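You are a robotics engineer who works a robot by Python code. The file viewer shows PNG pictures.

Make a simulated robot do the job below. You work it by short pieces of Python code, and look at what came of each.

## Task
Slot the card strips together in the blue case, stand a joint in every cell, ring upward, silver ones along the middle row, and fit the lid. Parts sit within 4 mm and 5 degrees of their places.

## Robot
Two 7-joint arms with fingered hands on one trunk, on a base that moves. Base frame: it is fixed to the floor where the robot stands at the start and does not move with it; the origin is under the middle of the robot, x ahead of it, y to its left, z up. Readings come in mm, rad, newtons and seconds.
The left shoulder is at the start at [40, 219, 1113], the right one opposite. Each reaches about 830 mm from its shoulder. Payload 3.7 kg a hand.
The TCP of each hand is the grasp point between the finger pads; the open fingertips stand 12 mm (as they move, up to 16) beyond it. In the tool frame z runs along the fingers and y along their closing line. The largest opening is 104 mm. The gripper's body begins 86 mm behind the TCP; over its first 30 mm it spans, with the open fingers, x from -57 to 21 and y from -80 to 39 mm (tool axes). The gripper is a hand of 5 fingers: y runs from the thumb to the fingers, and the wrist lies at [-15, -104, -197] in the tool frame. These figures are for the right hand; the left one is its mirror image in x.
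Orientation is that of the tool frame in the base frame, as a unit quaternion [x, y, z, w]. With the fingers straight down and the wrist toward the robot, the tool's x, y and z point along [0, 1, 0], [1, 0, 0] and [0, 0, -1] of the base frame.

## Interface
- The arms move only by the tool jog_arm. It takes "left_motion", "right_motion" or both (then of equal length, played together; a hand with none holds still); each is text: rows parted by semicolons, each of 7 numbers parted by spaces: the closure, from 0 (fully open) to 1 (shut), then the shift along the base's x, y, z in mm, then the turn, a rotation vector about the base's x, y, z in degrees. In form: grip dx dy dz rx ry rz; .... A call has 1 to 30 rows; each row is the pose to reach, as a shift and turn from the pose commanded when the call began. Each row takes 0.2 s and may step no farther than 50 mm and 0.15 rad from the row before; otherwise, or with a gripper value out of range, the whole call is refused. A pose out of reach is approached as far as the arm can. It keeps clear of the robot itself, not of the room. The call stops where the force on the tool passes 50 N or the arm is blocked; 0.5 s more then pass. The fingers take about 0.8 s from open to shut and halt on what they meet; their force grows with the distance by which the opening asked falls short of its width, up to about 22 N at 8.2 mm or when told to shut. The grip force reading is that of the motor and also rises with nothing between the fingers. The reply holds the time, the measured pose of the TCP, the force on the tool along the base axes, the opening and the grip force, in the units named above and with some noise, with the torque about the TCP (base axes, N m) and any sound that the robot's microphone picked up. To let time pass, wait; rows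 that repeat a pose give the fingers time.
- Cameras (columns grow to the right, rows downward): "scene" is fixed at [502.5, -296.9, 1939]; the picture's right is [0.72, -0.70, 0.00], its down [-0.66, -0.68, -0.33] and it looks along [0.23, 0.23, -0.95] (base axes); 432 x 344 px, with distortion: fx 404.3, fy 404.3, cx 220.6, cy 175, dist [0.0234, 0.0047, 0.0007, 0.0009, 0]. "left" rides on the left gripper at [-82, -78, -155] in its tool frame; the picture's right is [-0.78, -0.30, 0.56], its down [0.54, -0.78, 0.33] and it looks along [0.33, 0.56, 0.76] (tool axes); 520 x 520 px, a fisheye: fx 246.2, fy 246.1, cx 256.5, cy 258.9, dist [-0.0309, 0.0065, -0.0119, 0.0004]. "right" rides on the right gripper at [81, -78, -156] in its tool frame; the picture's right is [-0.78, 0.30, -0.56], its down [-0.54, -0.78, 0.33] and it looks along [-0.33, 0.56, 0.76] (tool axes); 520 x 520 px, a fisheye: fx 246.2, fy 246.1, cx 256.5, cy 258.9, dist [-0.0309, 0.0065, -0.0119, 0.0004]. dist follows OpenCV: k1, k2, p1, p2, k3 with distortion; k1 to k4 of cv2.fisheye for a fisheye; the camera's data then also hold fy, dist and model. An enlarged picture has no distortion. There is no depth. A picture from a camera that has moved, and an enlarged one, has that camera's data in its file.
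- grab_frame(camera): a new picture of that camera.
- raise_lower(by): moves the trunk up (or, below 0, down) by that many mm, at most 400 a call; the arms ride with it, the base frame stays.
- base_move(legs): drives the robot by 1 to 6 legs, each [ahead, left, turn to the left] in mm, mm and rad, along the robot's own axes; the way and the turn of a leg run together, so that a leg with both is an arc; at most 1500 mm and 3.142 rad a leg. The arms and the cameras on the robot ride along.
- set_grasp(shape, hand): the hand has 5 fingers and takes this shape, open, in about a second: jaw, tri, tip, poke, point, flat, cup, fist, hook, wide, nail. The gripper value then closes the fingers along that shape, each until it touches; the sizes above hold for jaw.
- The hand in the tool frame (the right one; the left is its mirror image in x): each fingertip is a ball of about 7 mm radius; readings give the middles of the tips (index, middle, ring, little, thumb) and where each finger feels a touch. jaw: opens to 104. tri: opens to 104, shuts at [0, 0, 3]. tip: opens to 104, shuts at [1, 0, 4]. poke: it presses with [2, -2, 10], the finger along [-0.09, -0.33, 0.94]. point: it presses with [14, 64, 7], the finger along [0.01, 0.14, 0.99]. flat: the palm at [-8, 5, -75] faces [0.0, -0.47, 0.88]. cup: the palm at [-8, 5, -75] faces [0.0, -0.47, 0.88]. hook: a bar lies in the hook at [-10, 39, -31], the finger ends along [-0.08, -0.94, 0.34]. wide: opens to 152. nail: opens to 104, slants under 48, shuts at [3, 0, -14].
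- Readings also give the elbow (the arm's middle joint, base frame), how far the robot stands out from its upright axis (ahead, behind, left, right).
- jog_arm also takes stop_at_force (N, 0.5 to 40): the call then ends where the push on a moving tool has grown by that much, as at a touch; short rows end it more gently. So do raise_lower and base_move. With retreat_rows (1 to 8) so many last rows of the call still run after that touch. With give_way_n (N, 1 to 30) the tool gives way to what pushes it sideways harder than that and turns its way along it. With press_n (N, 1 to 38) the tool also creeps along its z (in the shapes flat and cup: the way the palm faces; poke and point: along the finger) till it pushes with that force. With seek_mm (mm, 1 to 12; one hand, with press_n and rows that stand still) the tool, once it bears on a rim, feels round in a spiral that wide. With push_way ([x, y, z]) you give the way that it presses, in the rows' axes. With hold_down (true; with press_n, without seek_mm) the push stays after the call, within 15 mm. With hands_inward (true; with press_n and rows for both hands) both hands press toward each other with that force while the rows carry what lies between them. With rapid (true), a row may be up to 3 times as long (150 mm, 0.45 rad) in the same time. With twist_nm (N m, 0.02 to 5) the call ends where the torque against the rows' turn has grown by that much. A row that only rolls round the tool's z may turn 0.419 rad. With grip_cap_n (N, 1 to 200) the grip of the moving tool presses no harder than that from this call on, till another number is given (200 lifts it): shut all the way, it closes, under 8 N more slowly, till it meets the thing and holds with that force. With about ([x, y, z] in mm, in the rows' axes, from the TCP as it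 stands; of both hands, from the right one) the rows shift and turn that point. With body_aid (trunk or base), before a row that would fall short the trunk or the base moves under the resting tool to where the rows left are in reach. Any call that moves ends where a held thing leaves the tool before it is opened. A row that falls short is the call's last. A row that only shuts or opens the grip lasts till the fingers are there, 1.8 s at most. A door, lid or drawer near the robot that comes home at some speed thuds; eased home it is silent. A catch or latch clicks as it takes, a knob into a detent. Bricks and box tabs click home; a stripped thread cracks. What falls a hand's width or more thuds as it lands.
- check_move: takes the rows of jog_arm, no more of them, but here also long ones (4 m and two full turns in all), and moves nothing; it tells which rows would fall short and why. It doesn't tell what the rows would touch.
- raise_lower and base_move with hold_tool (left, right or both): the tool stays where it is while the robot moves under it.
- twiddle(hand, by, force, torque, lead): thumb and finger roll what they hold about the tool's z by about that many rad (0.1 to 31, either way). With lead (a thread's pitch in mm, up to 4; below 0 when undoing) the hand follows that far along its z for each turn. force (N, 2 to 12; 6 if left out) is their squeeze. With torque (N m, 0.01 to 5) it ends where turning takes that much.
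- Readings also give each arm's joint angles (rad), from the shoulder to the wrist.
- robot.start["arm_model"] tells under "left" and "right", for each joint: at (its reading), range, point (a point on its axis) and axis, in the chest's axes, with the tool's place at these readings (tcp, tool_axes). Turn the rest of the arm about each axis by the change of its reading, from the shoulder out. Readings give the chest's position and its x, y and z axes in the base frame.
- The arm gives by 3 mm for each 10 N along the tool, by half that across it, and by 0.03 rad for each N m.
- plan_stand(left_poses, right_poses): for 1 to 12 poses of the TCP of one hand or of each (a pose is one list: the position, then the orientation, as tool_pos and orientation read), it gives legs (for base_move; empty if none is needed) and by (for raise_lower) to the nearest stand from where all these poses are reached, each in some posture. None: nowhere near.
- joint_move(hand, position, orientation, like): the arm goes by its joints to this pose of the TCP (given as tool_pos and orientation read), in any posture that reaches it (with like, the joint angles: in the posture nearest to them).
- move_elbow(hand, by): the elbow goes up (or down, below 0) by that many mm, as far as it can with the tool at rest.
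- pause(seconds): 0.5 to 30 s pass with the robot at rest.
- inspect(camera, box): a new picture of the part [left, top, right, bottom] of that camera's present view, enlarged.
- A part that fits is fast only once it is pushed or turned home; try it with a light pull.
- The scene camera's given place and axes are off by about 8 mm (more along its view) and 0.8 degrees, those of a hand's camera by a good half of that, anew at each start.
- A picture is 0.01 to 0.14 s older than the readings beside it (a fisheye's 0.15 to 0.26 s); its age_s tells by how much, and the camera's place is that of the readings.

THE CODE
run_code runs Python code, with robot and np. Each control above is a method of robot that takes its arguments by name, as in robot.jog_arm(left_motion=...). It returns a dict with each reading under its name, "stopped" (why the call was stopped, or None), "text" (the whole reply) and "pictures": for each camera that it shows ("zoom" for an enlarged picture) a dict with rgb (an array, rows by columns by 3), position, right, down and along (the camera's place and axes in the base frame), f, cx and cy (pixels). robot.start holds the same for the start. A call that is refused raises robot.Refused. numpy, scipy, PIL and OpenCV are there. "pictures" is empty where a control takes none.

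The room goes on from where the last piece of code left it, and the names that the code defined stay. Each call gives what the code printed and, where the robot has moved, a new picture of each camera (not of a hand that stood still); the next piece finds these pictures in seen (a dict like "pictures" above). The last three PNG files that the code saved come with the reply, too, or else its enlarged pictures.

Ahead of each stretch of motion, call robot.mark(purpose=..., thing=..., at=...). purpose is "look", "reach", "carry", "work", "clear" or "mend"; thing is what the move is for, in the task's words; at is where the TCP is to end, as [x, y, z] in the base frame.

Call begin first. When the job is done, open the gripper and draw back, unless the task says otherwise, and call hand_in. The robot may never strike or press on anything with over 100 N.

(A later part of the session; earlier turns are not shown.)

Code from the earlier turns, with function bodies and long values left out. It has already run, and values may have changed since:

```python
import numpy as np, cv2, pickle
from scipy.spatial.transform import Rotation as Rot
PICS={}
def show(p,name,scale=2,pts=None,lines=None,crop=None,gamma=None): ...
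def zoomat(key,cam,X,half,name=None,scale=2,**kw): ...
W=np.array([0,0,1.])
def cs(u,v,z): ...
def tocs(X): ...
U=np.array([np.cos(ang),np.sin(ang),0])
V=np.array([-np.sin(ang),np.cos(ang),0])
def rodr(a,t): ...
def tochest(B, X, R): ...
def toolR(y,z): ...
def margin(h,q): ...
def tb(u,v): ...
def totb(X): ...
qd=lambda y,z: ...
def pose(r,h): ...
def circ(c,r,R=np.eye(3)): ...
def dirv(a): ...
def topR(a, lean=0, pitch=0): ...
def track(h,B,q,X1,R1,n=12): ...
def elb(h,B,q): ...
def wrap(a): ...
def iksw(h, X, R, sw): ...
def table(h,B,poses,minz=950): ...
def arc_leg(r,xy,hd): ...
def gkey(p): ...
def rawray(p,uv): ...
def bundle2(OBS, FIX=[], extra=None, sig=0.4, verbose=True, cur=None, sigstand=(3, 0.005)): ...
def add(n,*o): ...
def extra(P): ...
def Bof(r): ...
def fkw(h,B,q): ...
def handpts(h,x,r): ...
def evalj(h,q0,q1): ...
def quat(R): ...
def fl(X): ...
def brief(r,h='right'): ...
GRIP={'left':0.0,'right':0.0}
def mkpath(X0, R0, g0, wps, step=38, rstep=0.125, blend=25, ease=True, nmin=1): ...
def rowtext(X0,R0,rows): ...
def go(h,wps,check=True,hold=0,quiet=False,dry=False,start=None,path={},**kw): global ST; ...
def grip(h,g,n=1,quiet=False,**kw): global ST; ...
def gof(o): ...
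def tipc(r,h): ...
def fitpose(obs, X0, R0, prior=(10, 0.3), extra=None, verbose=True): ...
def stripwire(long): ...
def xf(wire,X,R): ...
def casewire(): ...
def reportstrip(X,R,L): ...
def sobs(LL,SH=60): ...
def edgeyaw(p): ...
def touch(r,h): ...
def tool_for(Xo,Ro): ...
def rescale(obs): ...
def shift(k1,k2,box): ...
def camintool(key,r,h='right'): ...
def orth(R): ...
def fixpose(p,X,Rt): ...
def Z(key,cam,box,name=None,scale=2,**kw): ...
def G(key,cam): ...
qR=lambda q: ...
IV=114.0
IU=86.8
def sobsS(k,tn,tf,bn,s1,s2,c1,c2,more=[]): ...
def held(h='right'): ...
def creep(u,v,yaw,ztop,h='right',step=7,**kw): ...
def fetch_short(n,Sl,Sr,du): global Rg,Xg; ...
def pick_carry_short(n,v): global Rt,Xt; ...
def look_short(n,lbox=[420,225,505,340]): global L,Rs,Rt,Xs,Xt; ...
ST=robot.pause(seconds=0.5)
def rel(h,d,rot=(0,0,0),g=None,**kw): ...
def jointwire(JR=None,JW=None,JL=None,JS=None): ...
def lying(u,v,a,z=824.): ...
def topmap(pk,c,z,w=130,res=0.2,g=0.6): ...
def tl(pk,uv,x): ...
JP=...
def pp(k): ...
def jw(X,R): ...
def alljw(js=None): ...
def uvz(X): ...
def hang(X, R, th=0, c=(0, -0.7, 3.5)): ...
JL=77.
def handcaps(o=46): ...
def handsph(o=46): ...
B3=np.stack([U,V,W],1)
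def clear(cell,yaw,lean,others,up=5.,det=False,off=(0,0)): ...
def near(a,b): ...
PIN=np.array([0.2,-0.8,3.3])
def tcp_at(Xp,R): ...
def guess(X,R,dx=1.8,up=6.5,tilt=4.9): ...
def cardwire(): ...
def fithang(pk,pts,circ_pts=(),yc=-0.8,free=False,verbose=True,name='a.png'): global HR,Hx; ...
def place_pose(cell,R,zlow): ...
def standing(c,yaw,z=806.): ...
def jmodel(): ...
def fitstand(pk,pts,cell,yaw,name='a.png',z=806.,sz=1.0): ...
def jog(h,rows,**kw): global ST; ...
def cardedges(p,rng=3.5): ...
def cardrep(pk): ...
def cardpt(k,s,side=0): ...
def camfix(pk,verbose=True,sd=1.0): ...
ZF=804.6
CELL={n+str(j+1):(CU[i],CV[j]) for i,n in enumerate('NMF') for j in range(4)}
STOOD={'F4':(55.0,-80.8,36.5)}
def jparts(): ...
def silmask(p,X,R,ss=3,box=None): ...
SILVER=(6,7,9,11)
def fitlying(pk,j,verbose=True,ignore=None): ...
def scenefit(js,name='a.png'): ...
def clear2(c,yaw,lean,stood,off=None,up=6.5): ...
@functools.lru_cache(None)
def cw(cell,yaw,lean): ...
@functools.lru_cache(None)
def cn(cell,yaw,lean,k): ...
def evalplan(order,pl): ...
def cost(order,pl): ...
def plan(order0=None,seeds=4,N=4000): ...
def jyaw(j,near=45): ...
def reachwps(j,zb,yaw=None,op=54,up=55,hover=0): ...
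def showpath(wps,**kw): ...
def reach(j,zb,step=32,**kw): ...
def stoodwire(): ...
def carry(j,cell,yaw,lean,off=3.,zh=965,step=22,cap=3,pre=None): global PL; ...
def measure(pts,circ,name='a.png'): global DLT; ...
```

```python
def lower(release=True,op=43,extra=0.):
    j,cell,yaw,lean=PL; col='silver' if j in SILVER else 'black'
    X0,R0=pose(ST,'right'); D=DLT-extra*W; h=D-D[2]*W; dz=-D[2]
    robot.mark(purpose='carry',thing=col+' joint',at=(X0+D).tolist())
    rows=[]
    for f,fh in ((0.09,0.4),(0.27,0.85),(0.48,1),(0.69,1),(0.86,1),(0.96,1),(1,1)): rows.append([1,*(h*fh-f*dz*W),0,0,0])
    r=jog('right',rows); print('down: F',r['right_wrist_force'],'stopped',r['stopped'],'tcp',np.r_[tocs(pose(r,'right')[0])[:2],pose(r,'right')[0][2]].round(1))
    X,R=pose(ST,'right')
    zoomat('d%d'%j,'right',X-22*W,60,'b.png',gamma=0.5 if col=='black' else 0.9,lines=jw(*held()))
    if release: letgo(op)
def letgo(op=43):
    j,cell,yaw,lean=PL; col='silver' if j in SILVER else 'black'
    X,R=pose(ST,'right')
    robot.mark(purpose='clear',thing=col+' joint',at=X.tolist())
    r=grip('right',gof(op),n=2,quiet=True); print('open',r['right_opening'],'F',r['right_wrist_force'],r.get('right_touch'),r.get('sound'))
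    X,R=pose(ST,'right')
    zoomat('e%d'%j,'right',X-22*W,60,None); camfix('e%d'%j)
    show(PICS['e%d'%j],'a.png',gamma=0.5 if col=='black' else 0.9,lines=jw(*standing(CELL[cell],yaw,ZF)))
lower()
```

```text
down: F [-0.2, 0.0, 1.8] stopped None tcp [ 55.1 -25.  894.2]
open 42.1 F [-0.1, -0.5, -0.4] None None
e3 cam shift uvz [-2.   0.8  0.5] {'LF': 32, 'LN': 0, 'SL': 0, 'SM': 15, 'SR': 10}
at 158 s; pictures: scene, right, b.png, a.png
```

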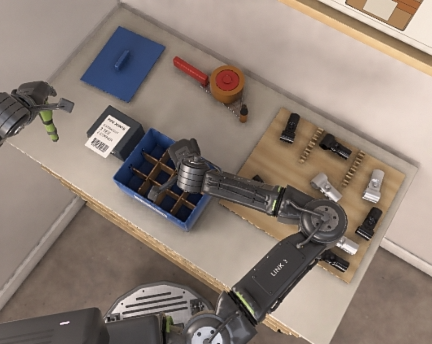

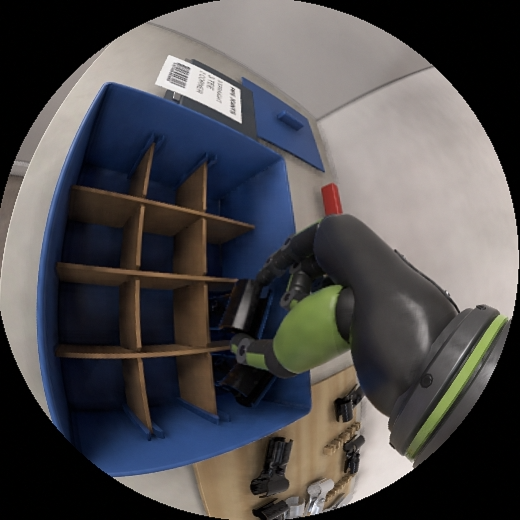

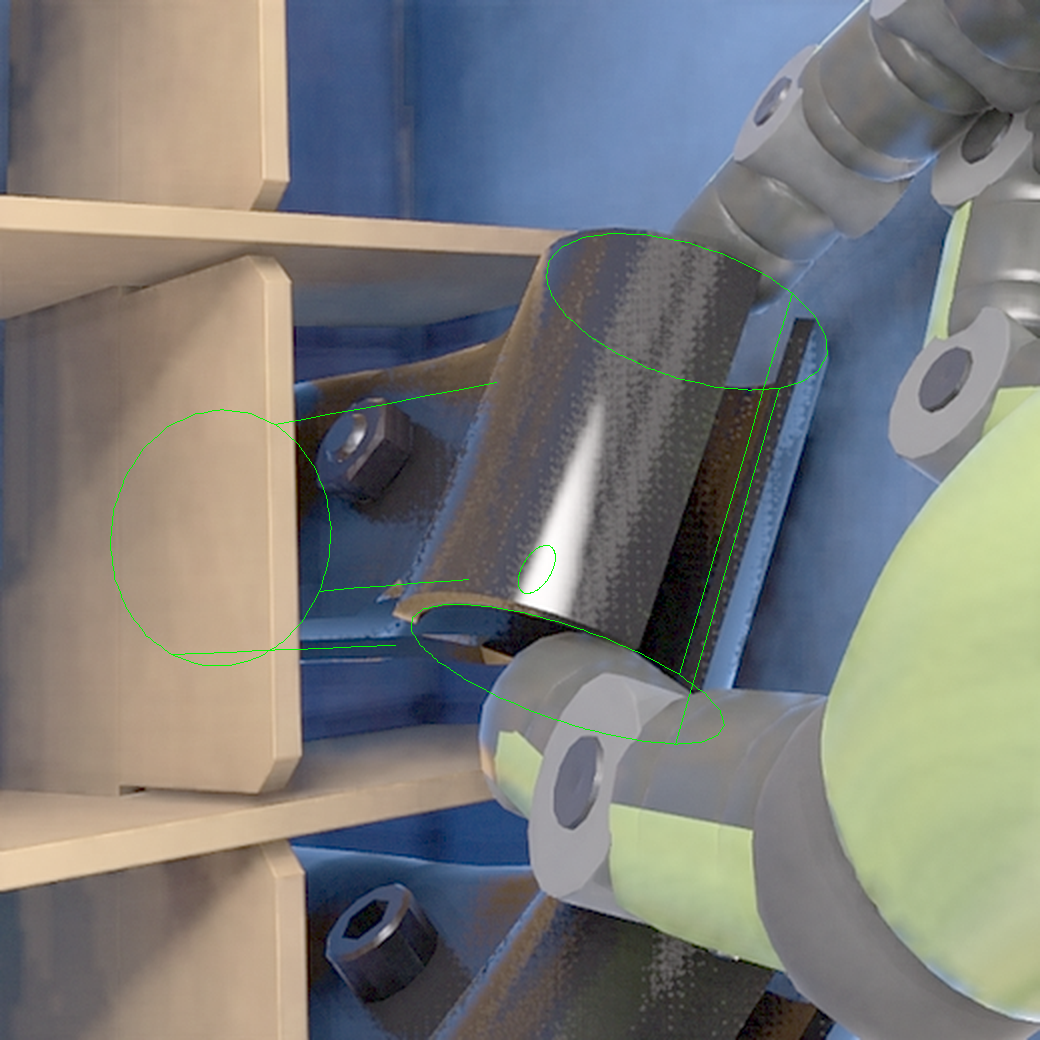

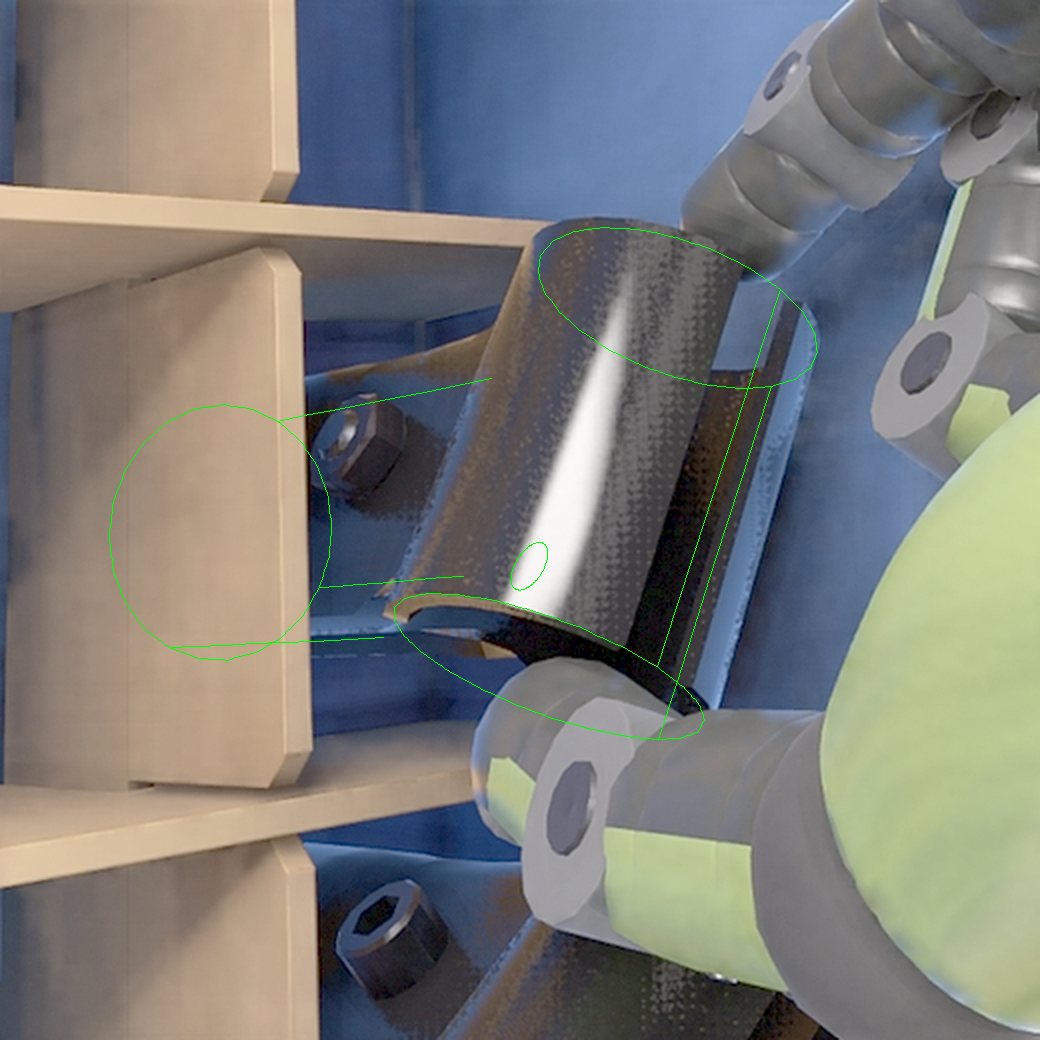

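```python
def record(pts,name=None):
    j,cell,yaw,lean=PL; q=fitstand('e%d'%j,pts,cell,yaw,name=name,z=ZF,sz=0.2); STOOD[cell]=tuple(q[:3]); return q
def casepic(name='b.png',g=0.55): zoomat('sc','scene',cs(0,0,890),55,name,gamma=g,lines=stoodwire())
q=record(dict(A=(743,262),C=(800,305),N=(343,432),B=(628,648)))
assert np.hypot(*(q[:2]-CELL[PL[1]]))<2.5
r=reach(4,819.5); casepic()
```

```text
F3 stands at [ 55.8 -26.8  61.9 804.6] off target [0.3 0.5] rms 1.51
CHECK 17 right hand would fall short: row 14, 15, 16, 17 (row 14: the arm is stretched; short by 16.0 mm and 0.017 rad; no clear posture reaches the last pose from here; it does with the base 100.0 mm ahead and 0.0 to the left; it does with the tool turned by [0.209, -0.471, 0.0] rad about the base axes; with body_aid the robot looks for a place from which the rows are in reach)
Traceback (most recent call last):
  File "code128", line 6, in <module>
    r=reach(4,819.5); casepic()
  File "code124", line 4, in reach
    r=go('right',wps,hold=1,path=dict(step=step))
RuntimeError: short
at 158 s; pictures: scene
```

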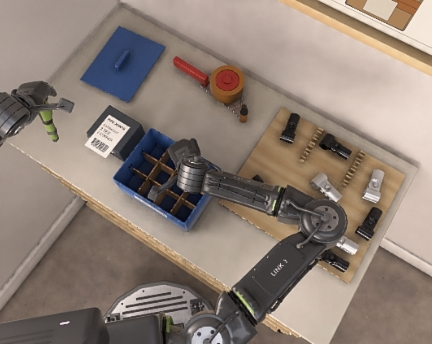

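```python
def reachwps(j,zb,yaw=None,op=54,up=55,hover=0,lean=0):
    X0,R0=pose(ST,'right'); yaw=jyaw(j) if yaw is None else yaw; Rg=topR(yaw,lean)
    Xg=tb(*JP[j][:2])+zb*W-Rg@np.array([0,0,3.3])+hover*W
    X1=X0+up*W-0.25*up*(R0[:,2]-R0[2,2]*W); X1[2]=max(X1[2],948)
    sl=Rot.from_matrix(Rg@R0.T).as_rotvec()
    d=Xg-X1; d[2]=0; s=next(s for s in np.linspace(0,1,101) if tocs(X1+s*d)[1]<-IV-45 or tocs(X1+s*d)[0]>IU+45 or s==1)
    X2=X1+s*d; R2=Rot.from_rotvec(sl*min(1,max(s,0.55))).as_matrix()@R0
    return [(X1,R0,GRIP['right'],15),(X2,R2,gof(op)),(Xg+55*W,Rg,gof(op)),(Xg+8*W,Rg,gof(op)),(Xg,Rg,gof(op))]
r=reach(4,819.5,lean=20); casepic()
```

```text
t 161.3 stopped None | tcp uvz [ 953.6 -310.5  821.5] case [ 306.4 -214.3] yaw 100.6 z-axis [0.337, 0.071, -0.939] | F [0.5, -0.5, -1.1] M [-0.01, 0.01, 0.0] open 53.5 gf 0.0
   q [1.31, 1.2, -1.54, 0.96, 2.3, -0.92, -1.7] elbow [ 658. -542. 1082.] chest z 1115.2 tips [[-0.4, 33.7, 4.1], [-7.5, -4.1, -46.8], [-25.5, -6.8, -55.0], [-36.7, -7.9, -62.1], [-0.4, -35.2, 3.5]]
   > right joints allow a turn about the tool's z of: [0.524, -0.698]
   err [-1.1 -0.1 -1.1] [0.49, 0.06, -0.27] rows 17
at 161 s; pictures: scene, right, a.png, b.png
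```

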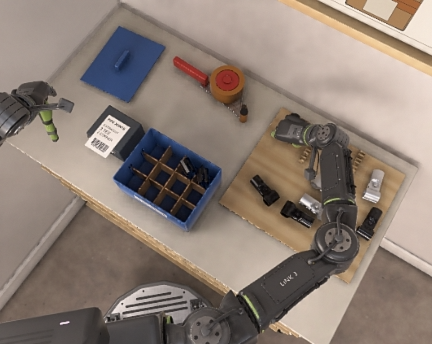

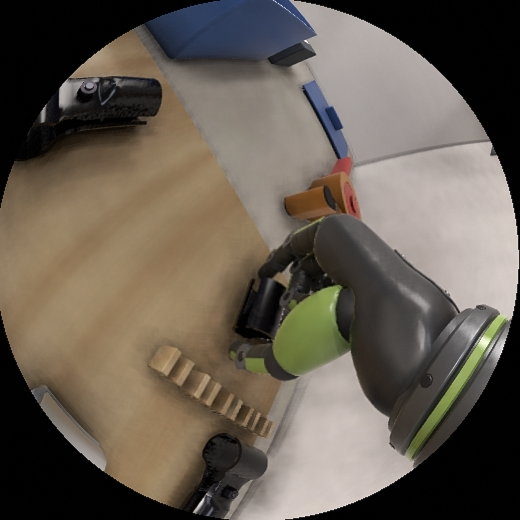

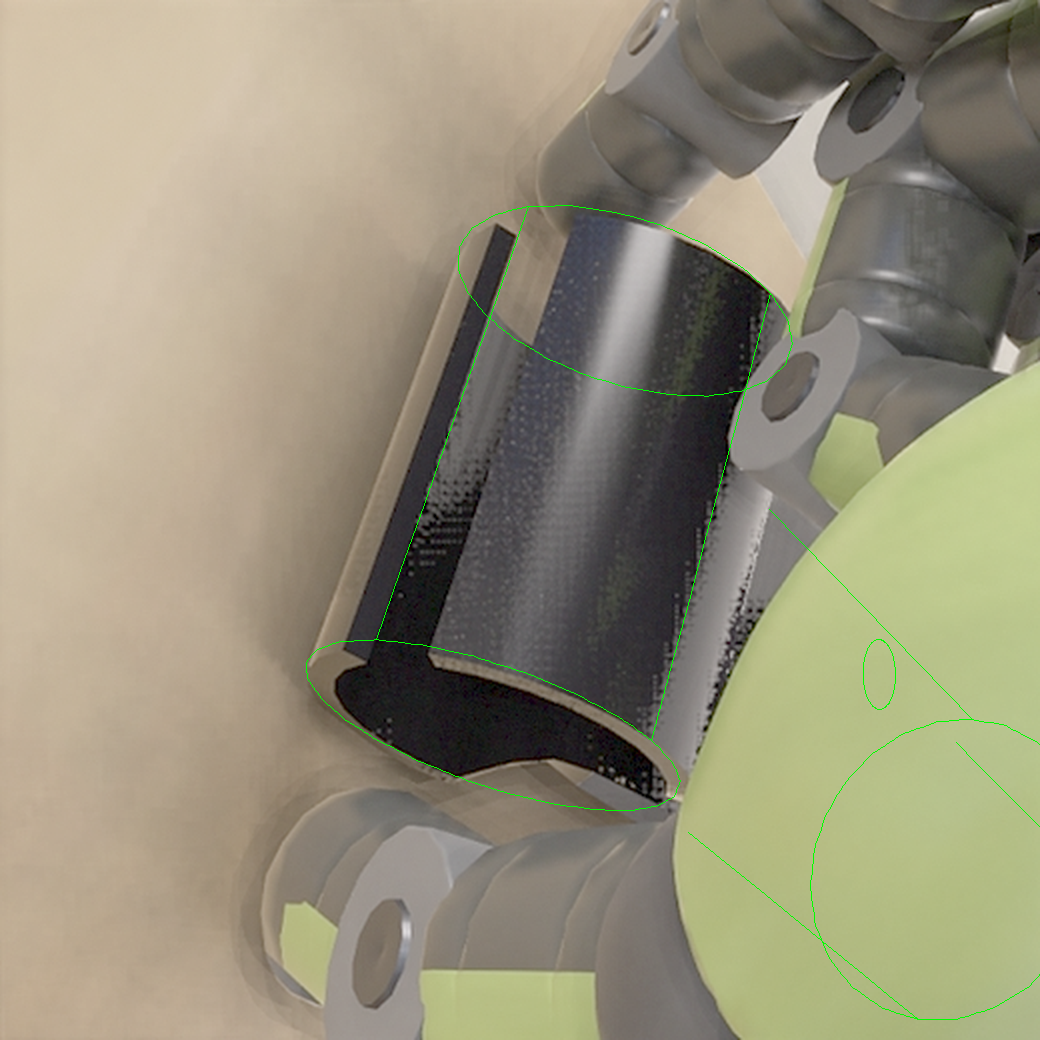

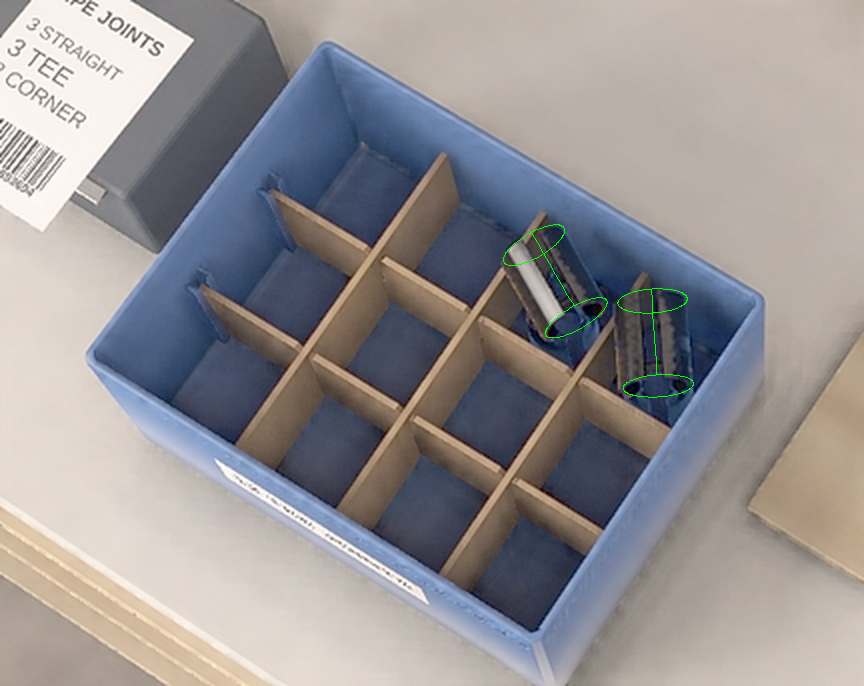

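```python
def carry(j,cell,yaw,lean,off=3.,zh=968,step=22,cap=3,arc=1.0,dry=False):
    global PL
    col='silver' if j in SILVER else 'black'
    def mk():
        X0,R0=pose(ST,'right'); s=-dirv(JP[j][2])*arc; Rp=topR(yaw,lean); xh=dirv(yaw+90)
        Xpin=cs(*CELL[cell],0)+off*xh
        sl=Rot.from_matrix(Rp@R0.T).as_rotvec(); Rs=lambda f:Rot.from_rotvec(sl*f).as_matrix()@R0
        A=X0+36*s+114*W; Bp=Xpin+1017*W
        d=Bp-A; d[2]=0; f=next(f for f in np.linspace(0,1,101) if (tocs(A+f*d)[1]>-IV-50 and tocs(A+f*d)[0]<IU+50) or f==1)
        M=A+f*d; M[2]=1017
        fr=np.linalg.norm(M-A)/(np.linalg.norm(M-A)+np.linalg.norm(Bp-M))
        wps=[(X0+10*s+35*W,R0,1.0),(X0+28*s+72*W,R0,1.0),(A,R0,1.0),(tcp_at(M,Rs(fr)),Rs(fr),1.0),(tcp_at(Bp,Rp),Rp,1.0,12),(tcp_at(Xpin+zh*W,Rp),Rp,1.0)]
        st=step
        while len(mkpath(X0,R0,1.0,wps,step=st,rstep=0.135))>27 and st<45: st+=1
        return wps,dict(step=st,rstep=0.135),tcp_at(Xpin+888*W,Rp)
    wps,pa,Xe=mk(); t=go('right',wps,dry=True,path=pa); print(pa)
    if dry or 'every row is in reach' not in t: return
    r=grip('right',1.0,grip_cap_n=cap,quiet=True)
    print('closed: open',r['right_opening'],'gf',r['right_grasp_force'],r.get('right_touch'))
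    assert 34<r['right_opening']<41
    PL=(j,cell,yaw,lean); wps,pa,Xe=mk()
    robot.mark(purpose='carry',thing=col+' joint',at=Xe.tolist())
    r=go('right',wps,hold=3,path=pa)
    X,R=pose(ST,'right')
    zoomat('h%d'%j,'right',X-38*W,54 if lean>-5 else 44,'a.png',gamma=0.5 if col=='black' else 1.0)
    zoomat('hw%d'%j,'right',X-70*W,90,None); camfix('hw%d'%j)
    del JP[j]
    return r
r=carry(4,'F2',55,25,off=4,arc=0.6)
```

```text
CHECK 27 every row is in reach
{'step': 22, 'rstep': 0.135}
closed: open 36.3 gf 2.9 [[-0.1, 18.9, 4.3], None, None, None, [0.7, -23.0, 3.9]]
t 169.2 stopped None | tcp uvz [699.4 -64.7 971.4] case [52.2 31.5] yaw 55.3 z-axis [0.341, -0.246, -0.907] | F [0.0, 0.7, -1.5] M [-0.01, 0.0, -0.01] open 34.4 gf 2.9
   q [1.88, 0.69, -1.8, 1.97, 1.02, -1.45, 0.96] elbow [ 673. -387. 1189.] chest z 1114.9 tips [[-0.1, 23.3, 3.6], [-7.9, -3.7, -53.4], [-25.0, -6.7, -60.6], [-35.9, -6.9, -66.2], [-0.9, -28.3, 3.5]]
   > left_mean force: [0.26, 0.02, -0.03]
   > right_mean force: [-0.01, 0.07, -1.55]
   > right_touch: [[0.0, 18.5, 4.2], -, -, -, [-1.2, -21.1, 3.4]]
   > right joints allow a turn about the tool's z of: [2.443, -3.316]
   err [0.4 0.7 0.3] [-0.4, 0.31, 0.27] rows 30
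hw4 cam shift uvz [-2.2  1.1  0.1] {'LF': 59, 'LN': 53, 'SL': 35, 'SM': 33, 'SR': 18}
at 169 s; pictures: scene, right, a.png
```

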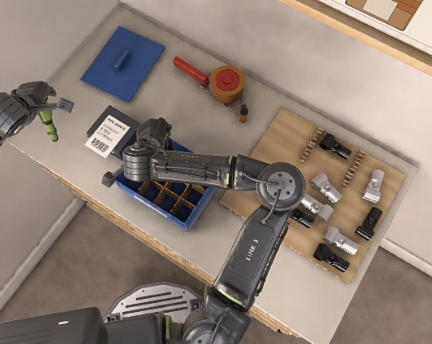

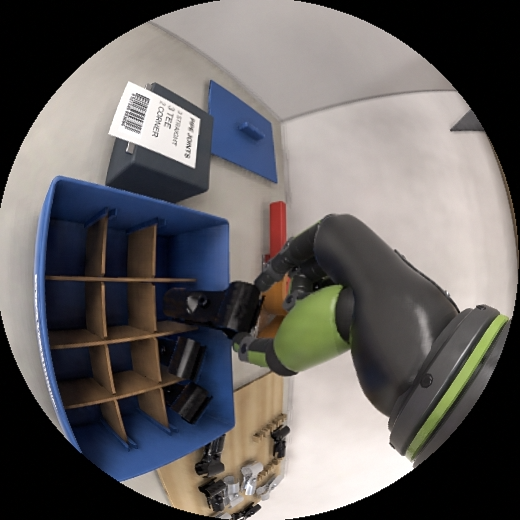

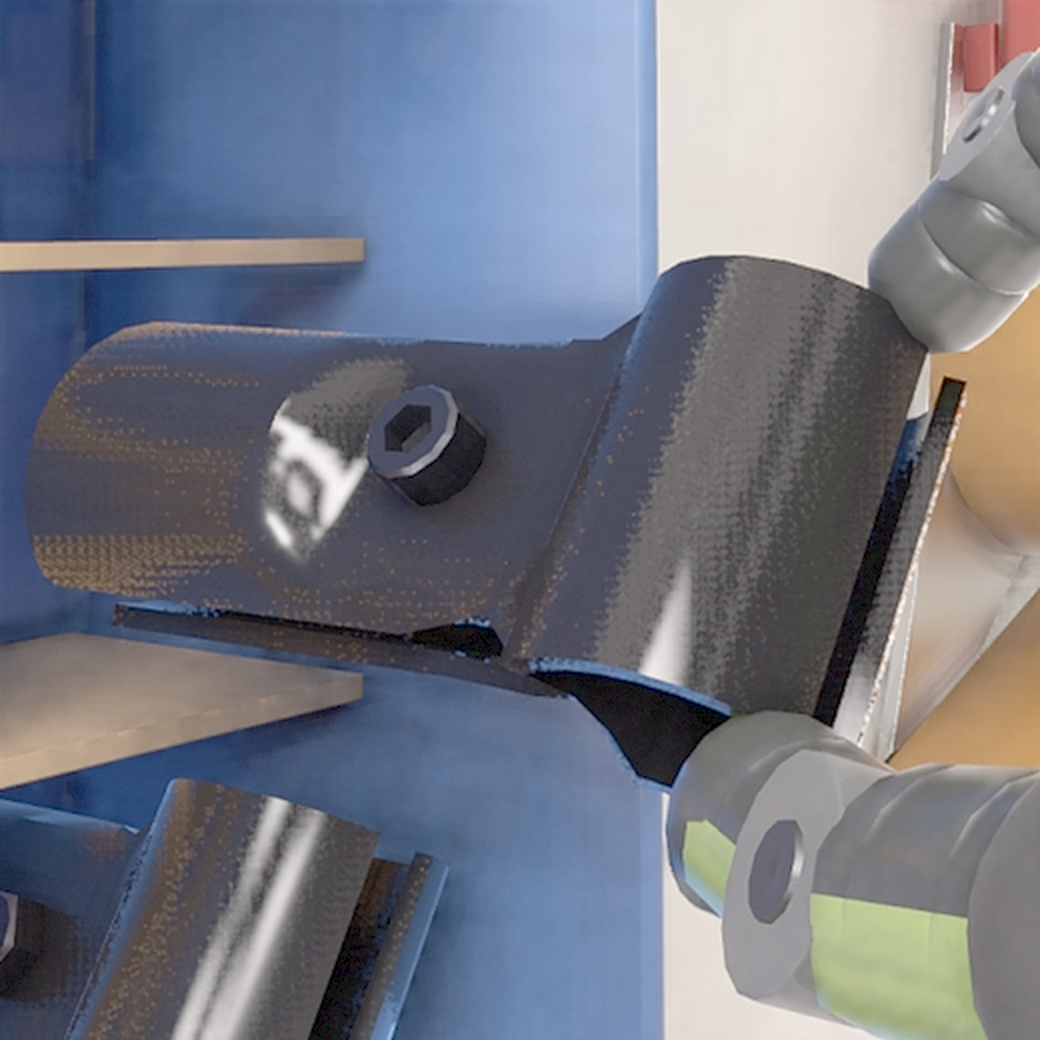

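```python
def measure(pts,circ,name='a.png'):
    global DLT
    j,cell,yaw,lean=PL; t=np.array(ST['right_fingertips']); yc=(t[0,1]+t[4,1])/2+0.6
    X,R=fithang('h%d'%j,pts,circ,name=name,yc=yc)
    p=PICS['hw%d'%j]; sh=np.array(p['position'])-p['pos0']
    ax=R[:,1]; tilt=np.arccos(ax[2]); Fo=X-JL*ax+sh
    DLT=cs(*CELL[cell],ZF+15.8*np.sin(tilt))-Fo
    Xt,Rt=pose(ST,'right'); Xp=Xt+Rt@PIN+sh+DLT
    print('move uvz',(B3.T@DLT).round(1),'final pinch',np.r_[tocs(Xp)[:2],Xp[2]].round(1),'clear wall/neighbour',np.round(clear2(tocs(Xp)[:2],yaw,lean,list(STOOD.values()),off=0,up=Xp[2]-ZF-JL),1))
measure(dict(A=(927,348),C=(966,381),E=(47,582),F=(114,623),H=(407,427)),[(26,490),(45,400),(100,342)])
```

```text
ring centre tool [ 2.  -1.8 19.7] pinch in joint frame [ 0.9 14.8 -7.1] model [ 4.3  4.6 77.  15.1] rms 2.39
foot-pinch (xh,y,z) [  4.2  -2.1 -92. ] tilt top->xh -7.1, ->y 0.8 foot case [ 47.6  30.2 876.3] ring case [ 56.4  26.2 952.7]
move uvz [ 10.1  -4.  -69.9] final pinch [ 60.6  27.2 898.6] clear wall/neighbour [1.7 6.8]
at 169 s; pictures: a.png
```

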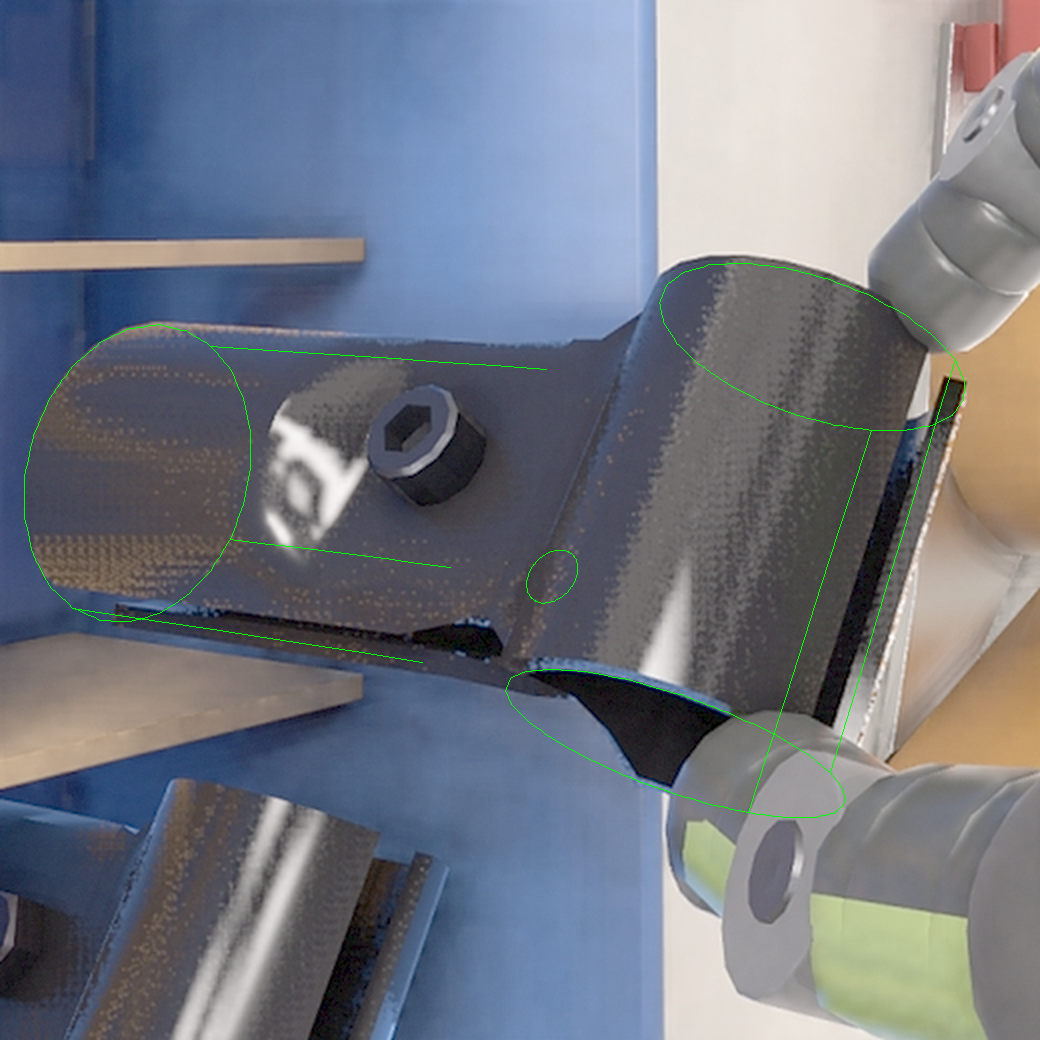

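```python
def lower(release=True,op=43,extra=0.,right=False,dd=(0,0)):
    j,cell,yaw,lean=PL; col='silver' if j in SILVER else 'black'
    X0,R0=pose(ST,'right'); D=DLT-extra*W+dd[0]*U+dd[1]*V; h=D-D[2]*W; dz=-D[2]
    rows=[]
    for f,fh in ((0.05,0.25),(0.16,0.65),(0.33,0.95),(0.53,1),(0.72,1),(0.87,1),(0.965,1),(1,1)): rows.append([1,*(h*fh-f*dz*W),0,0,0])
    E=D
    if right:
        Xj,Rj=held(); ax=Rj[:,1]; t=ax-ax[2]*W; t/=np.linalg.norm(t); tilt=np.arccos(ax[2])
        edge=Xj-JL*ax+15.8*(t*np.cos(tilt)-W*np.sin(tilt)); Xp=X0+R0@PIN; k=np.cross(t,W)
        for f in (0.3,0.72,1.0):
            E=D+(Rot.from_rotvec(k*tilt*f).apply(Xp-edge)-(Xp-edge)); rows.append([1,*E,0,0,0])
        print('righting',(B3.T@(E-D)).round(1))
    robot.mark(purpose='carry',thing=col+' joint',at=(X0+E).tolist())
    r=jog('right',rows); print('down: F',r['right_wrist_force'],'open',r['right_opening'],'stopped',r['stopped'],'tcp',np.r_[tocs(pose(r,'right')[0])[:2],pose(r,'right')[0][2]].round(1))
    X,R=pose(ST,'right')
    zoomat('d%d'%j,'right',X-22*W,60,None); camfix('d%d'%j)
    show(PICS['d%d'%j],'b.png',gamma=0.5 if col=='black' else 0.9,lines=jw(*standing(CELL[cell],yaw,ZF)))
    if release: letgo(op)
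lower(release=False,right=True,dd=(-0.5,0))
```

```text
righting [-10.6   4.9  -2.1]
down: F [0.0, 1.0, 0.1] open 35.5 stopped None tcp [ 49.1  32.1 901.3]
d4 cam shift uvz [0.6 1.  0.5] {'LF': 26, 'LN': 0, 'SL': 25, 'SM': 13, 'SR': 0}
at 172 s; pictures: scene, right, b.png
```

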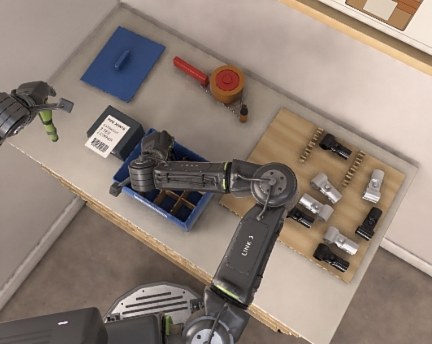

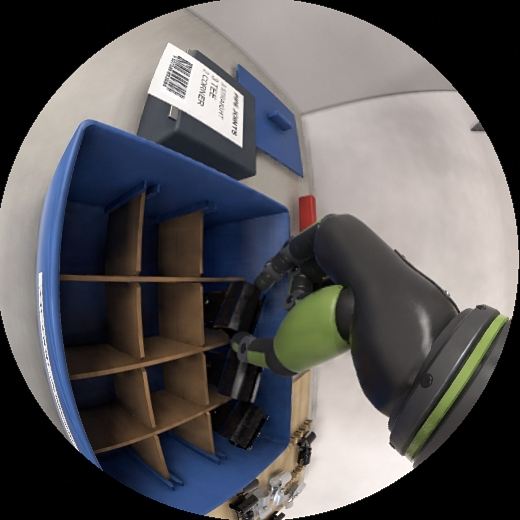

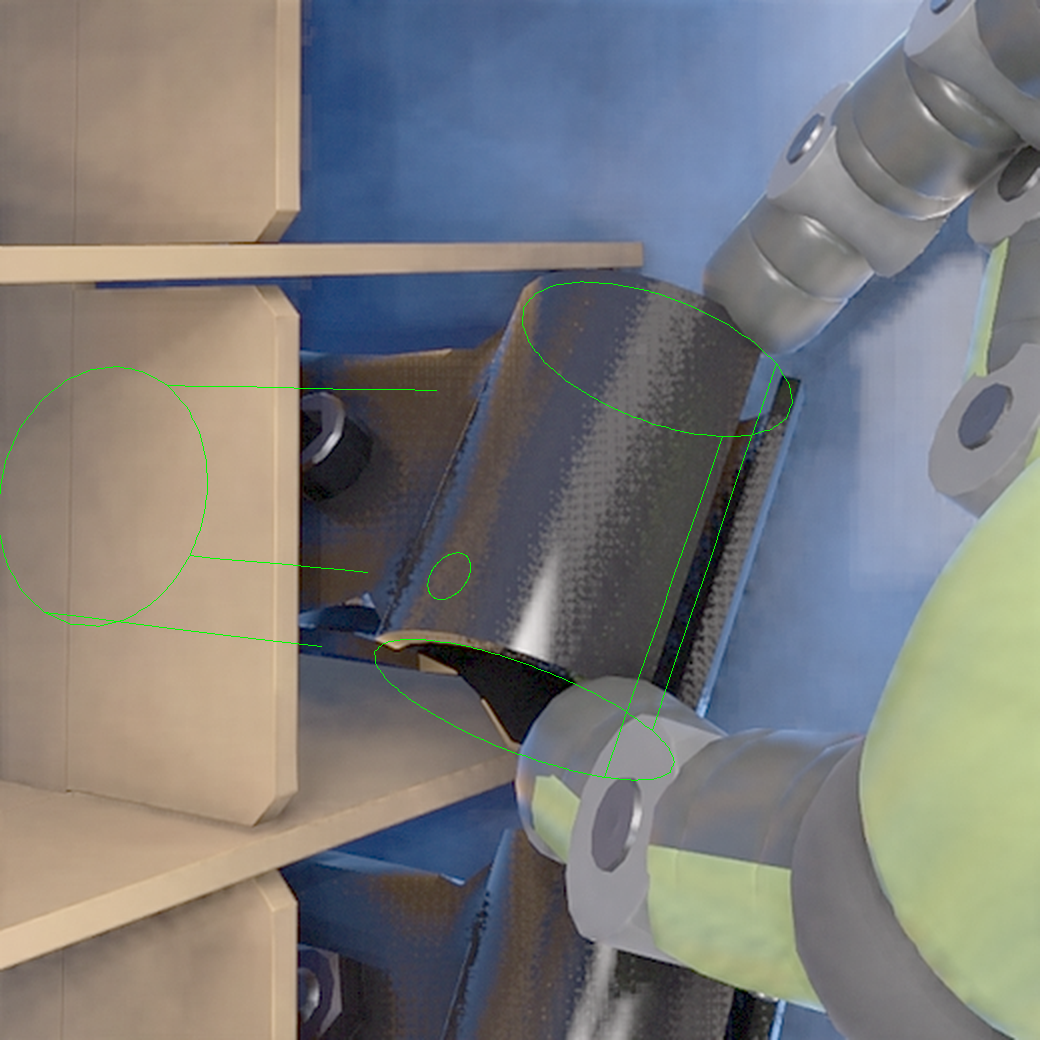

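```python
letgo()
scenefit([7,10,11,12],'b.png')
```

```text
open 42.0 F [1.1, 0.4, 0.9] None None
e4 cam shift uvz [-0.7  1.3 -0.2] {'LF': 28, 'LN': 0, 'SL': 25, 'SM': 13, 'SR': 0}
J 7 [ 885 -455   73] -> [ 883.2 -455.8   72. ]
J 10 [ 815 -632  178] -> [ 814.8 -631.1  178.8]
J 11 [ 761 -555   88] -> [ 759.2 -555.6   88.6]
J 12 [ 702 -553   88] -> [ 703.3 -554.7   88.8]
at 173 s; pictures: scene, right, a.png, b.png
```

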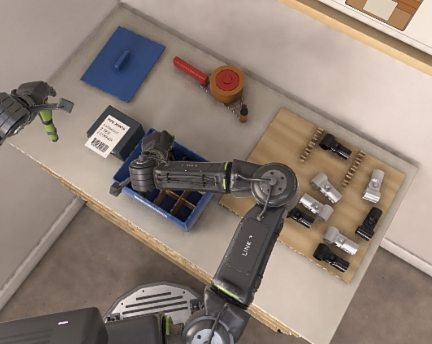

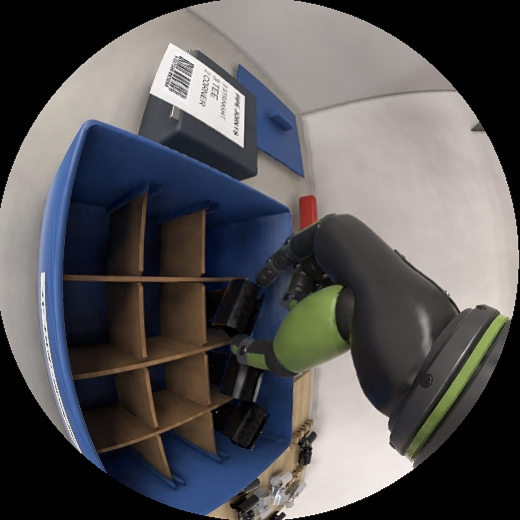

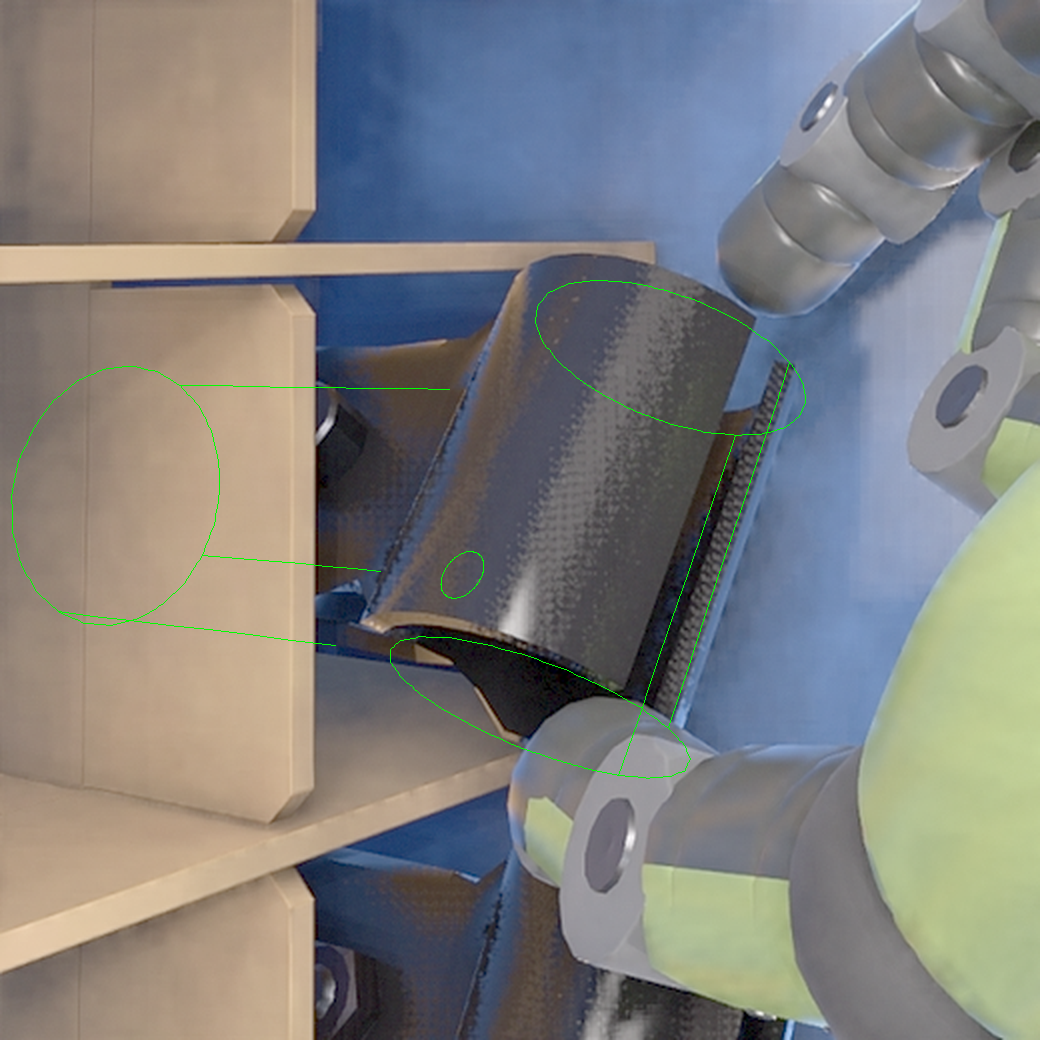

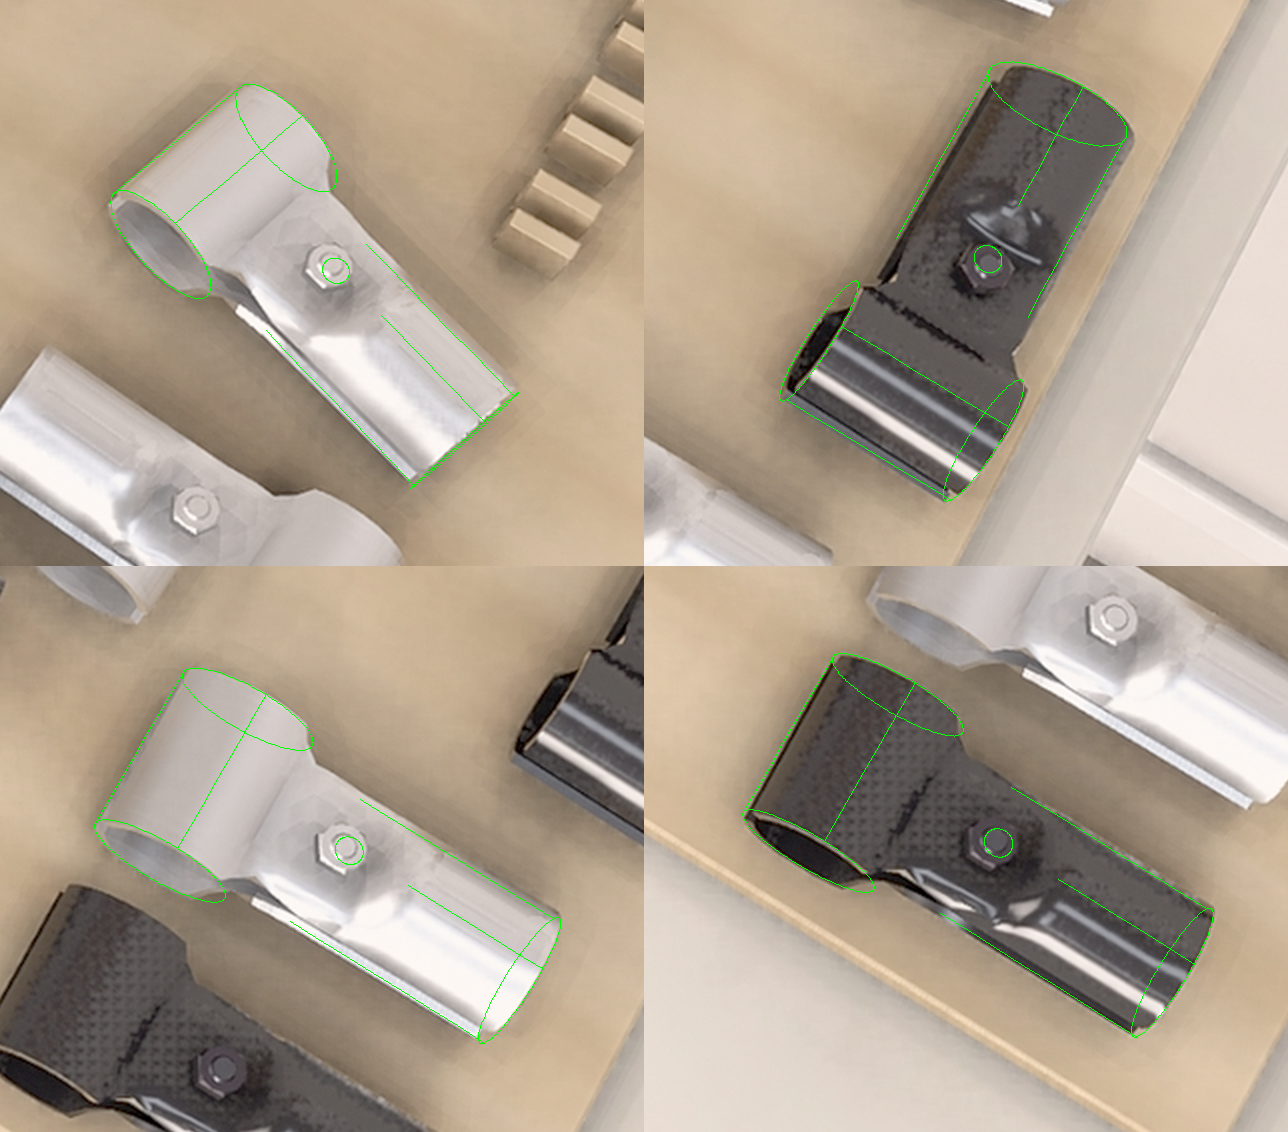

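```python
q=record(dict(A=(758,317),C=(796,360),B=(623,690)))
assert np.hypot(*(q[:2]-[54.6,27.3]))<3.0
def reachwps(j,zb,yaw=None,op=54,up=55,hover=0,lean=0,back=1.5):
    X0,R0=pose(ST,'right'); yaw=jyaw(j) if yaw is None else yaw; Rg=topR(yaw,lean)
    Xg=tb(*JP[j][:2])-back*dirv(JP[j][2])+zb*W-Rg@np.array([0,-0.8,3.3])+hover*W
    X1=X0+up*W-0.25*up*(R0[:,2]-R0[2,2]*W); X1[2]=max(X1[2],948)
    sl=Rot.from_matrix(Rg@R0.T).as_rotvec()
    d=Xg-X1; d[2]=0; s=next(s for s in np.linspace(0,1,101) if tocs(X1+s*d)[1]<-IV-45 or tocs(X1+s*d)[0]>IU+45 or s==1)
    X2=X1+s*d; R2=Rot.from_rotvec(sl*min(1,max(s,0.55))).as_matrix()@R0
    return [(X1,R0,GRIP['right'],15),(X2,R2,gof(op)),(Xg+55*W,Rg,gof(op)),(Xg+8*W,Rg,gof(op)),(Xg,Rg,gof(op))]
r=reach(2,819.8); casepic()
```

```text
F2 stands at [ 53.3  29.6  55.2 804.8] off target [-2.2  2.3] rms 1.37
t 176.9 stopped None | tcp uvz [ 764.9 -361.2  821.2] case [ 117.8 -264.9] yaw -17.1 z-axis [-0.002, -0.008, -1.0] | F [0.8, -0.3, 0.3] M [0.01, -0.02, 0.03] open 53.4 gf 0.1
   q [1.58, 1.5, -1.94, 2.2, 0.72, -1.45, 1.88] elbow [ 607. -618. 1110.] chest z 1114.6 tips [[0.4, 35.1, 3.9], [-7.9, -3.6, -48.6], [-24.7, -7.2, -55.1], [-36.7, -8.7, -61.9], [-0.9, -35.1, 3.5]]
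   > right joints allow a turn about the tool's z of: [1.396, -4.363]
   err [-0.4  0.5 -1.9] [-0.49, 0.01, -0.11] rows 17
at 177 s; pictures: scene, right, a.png, b.png
```

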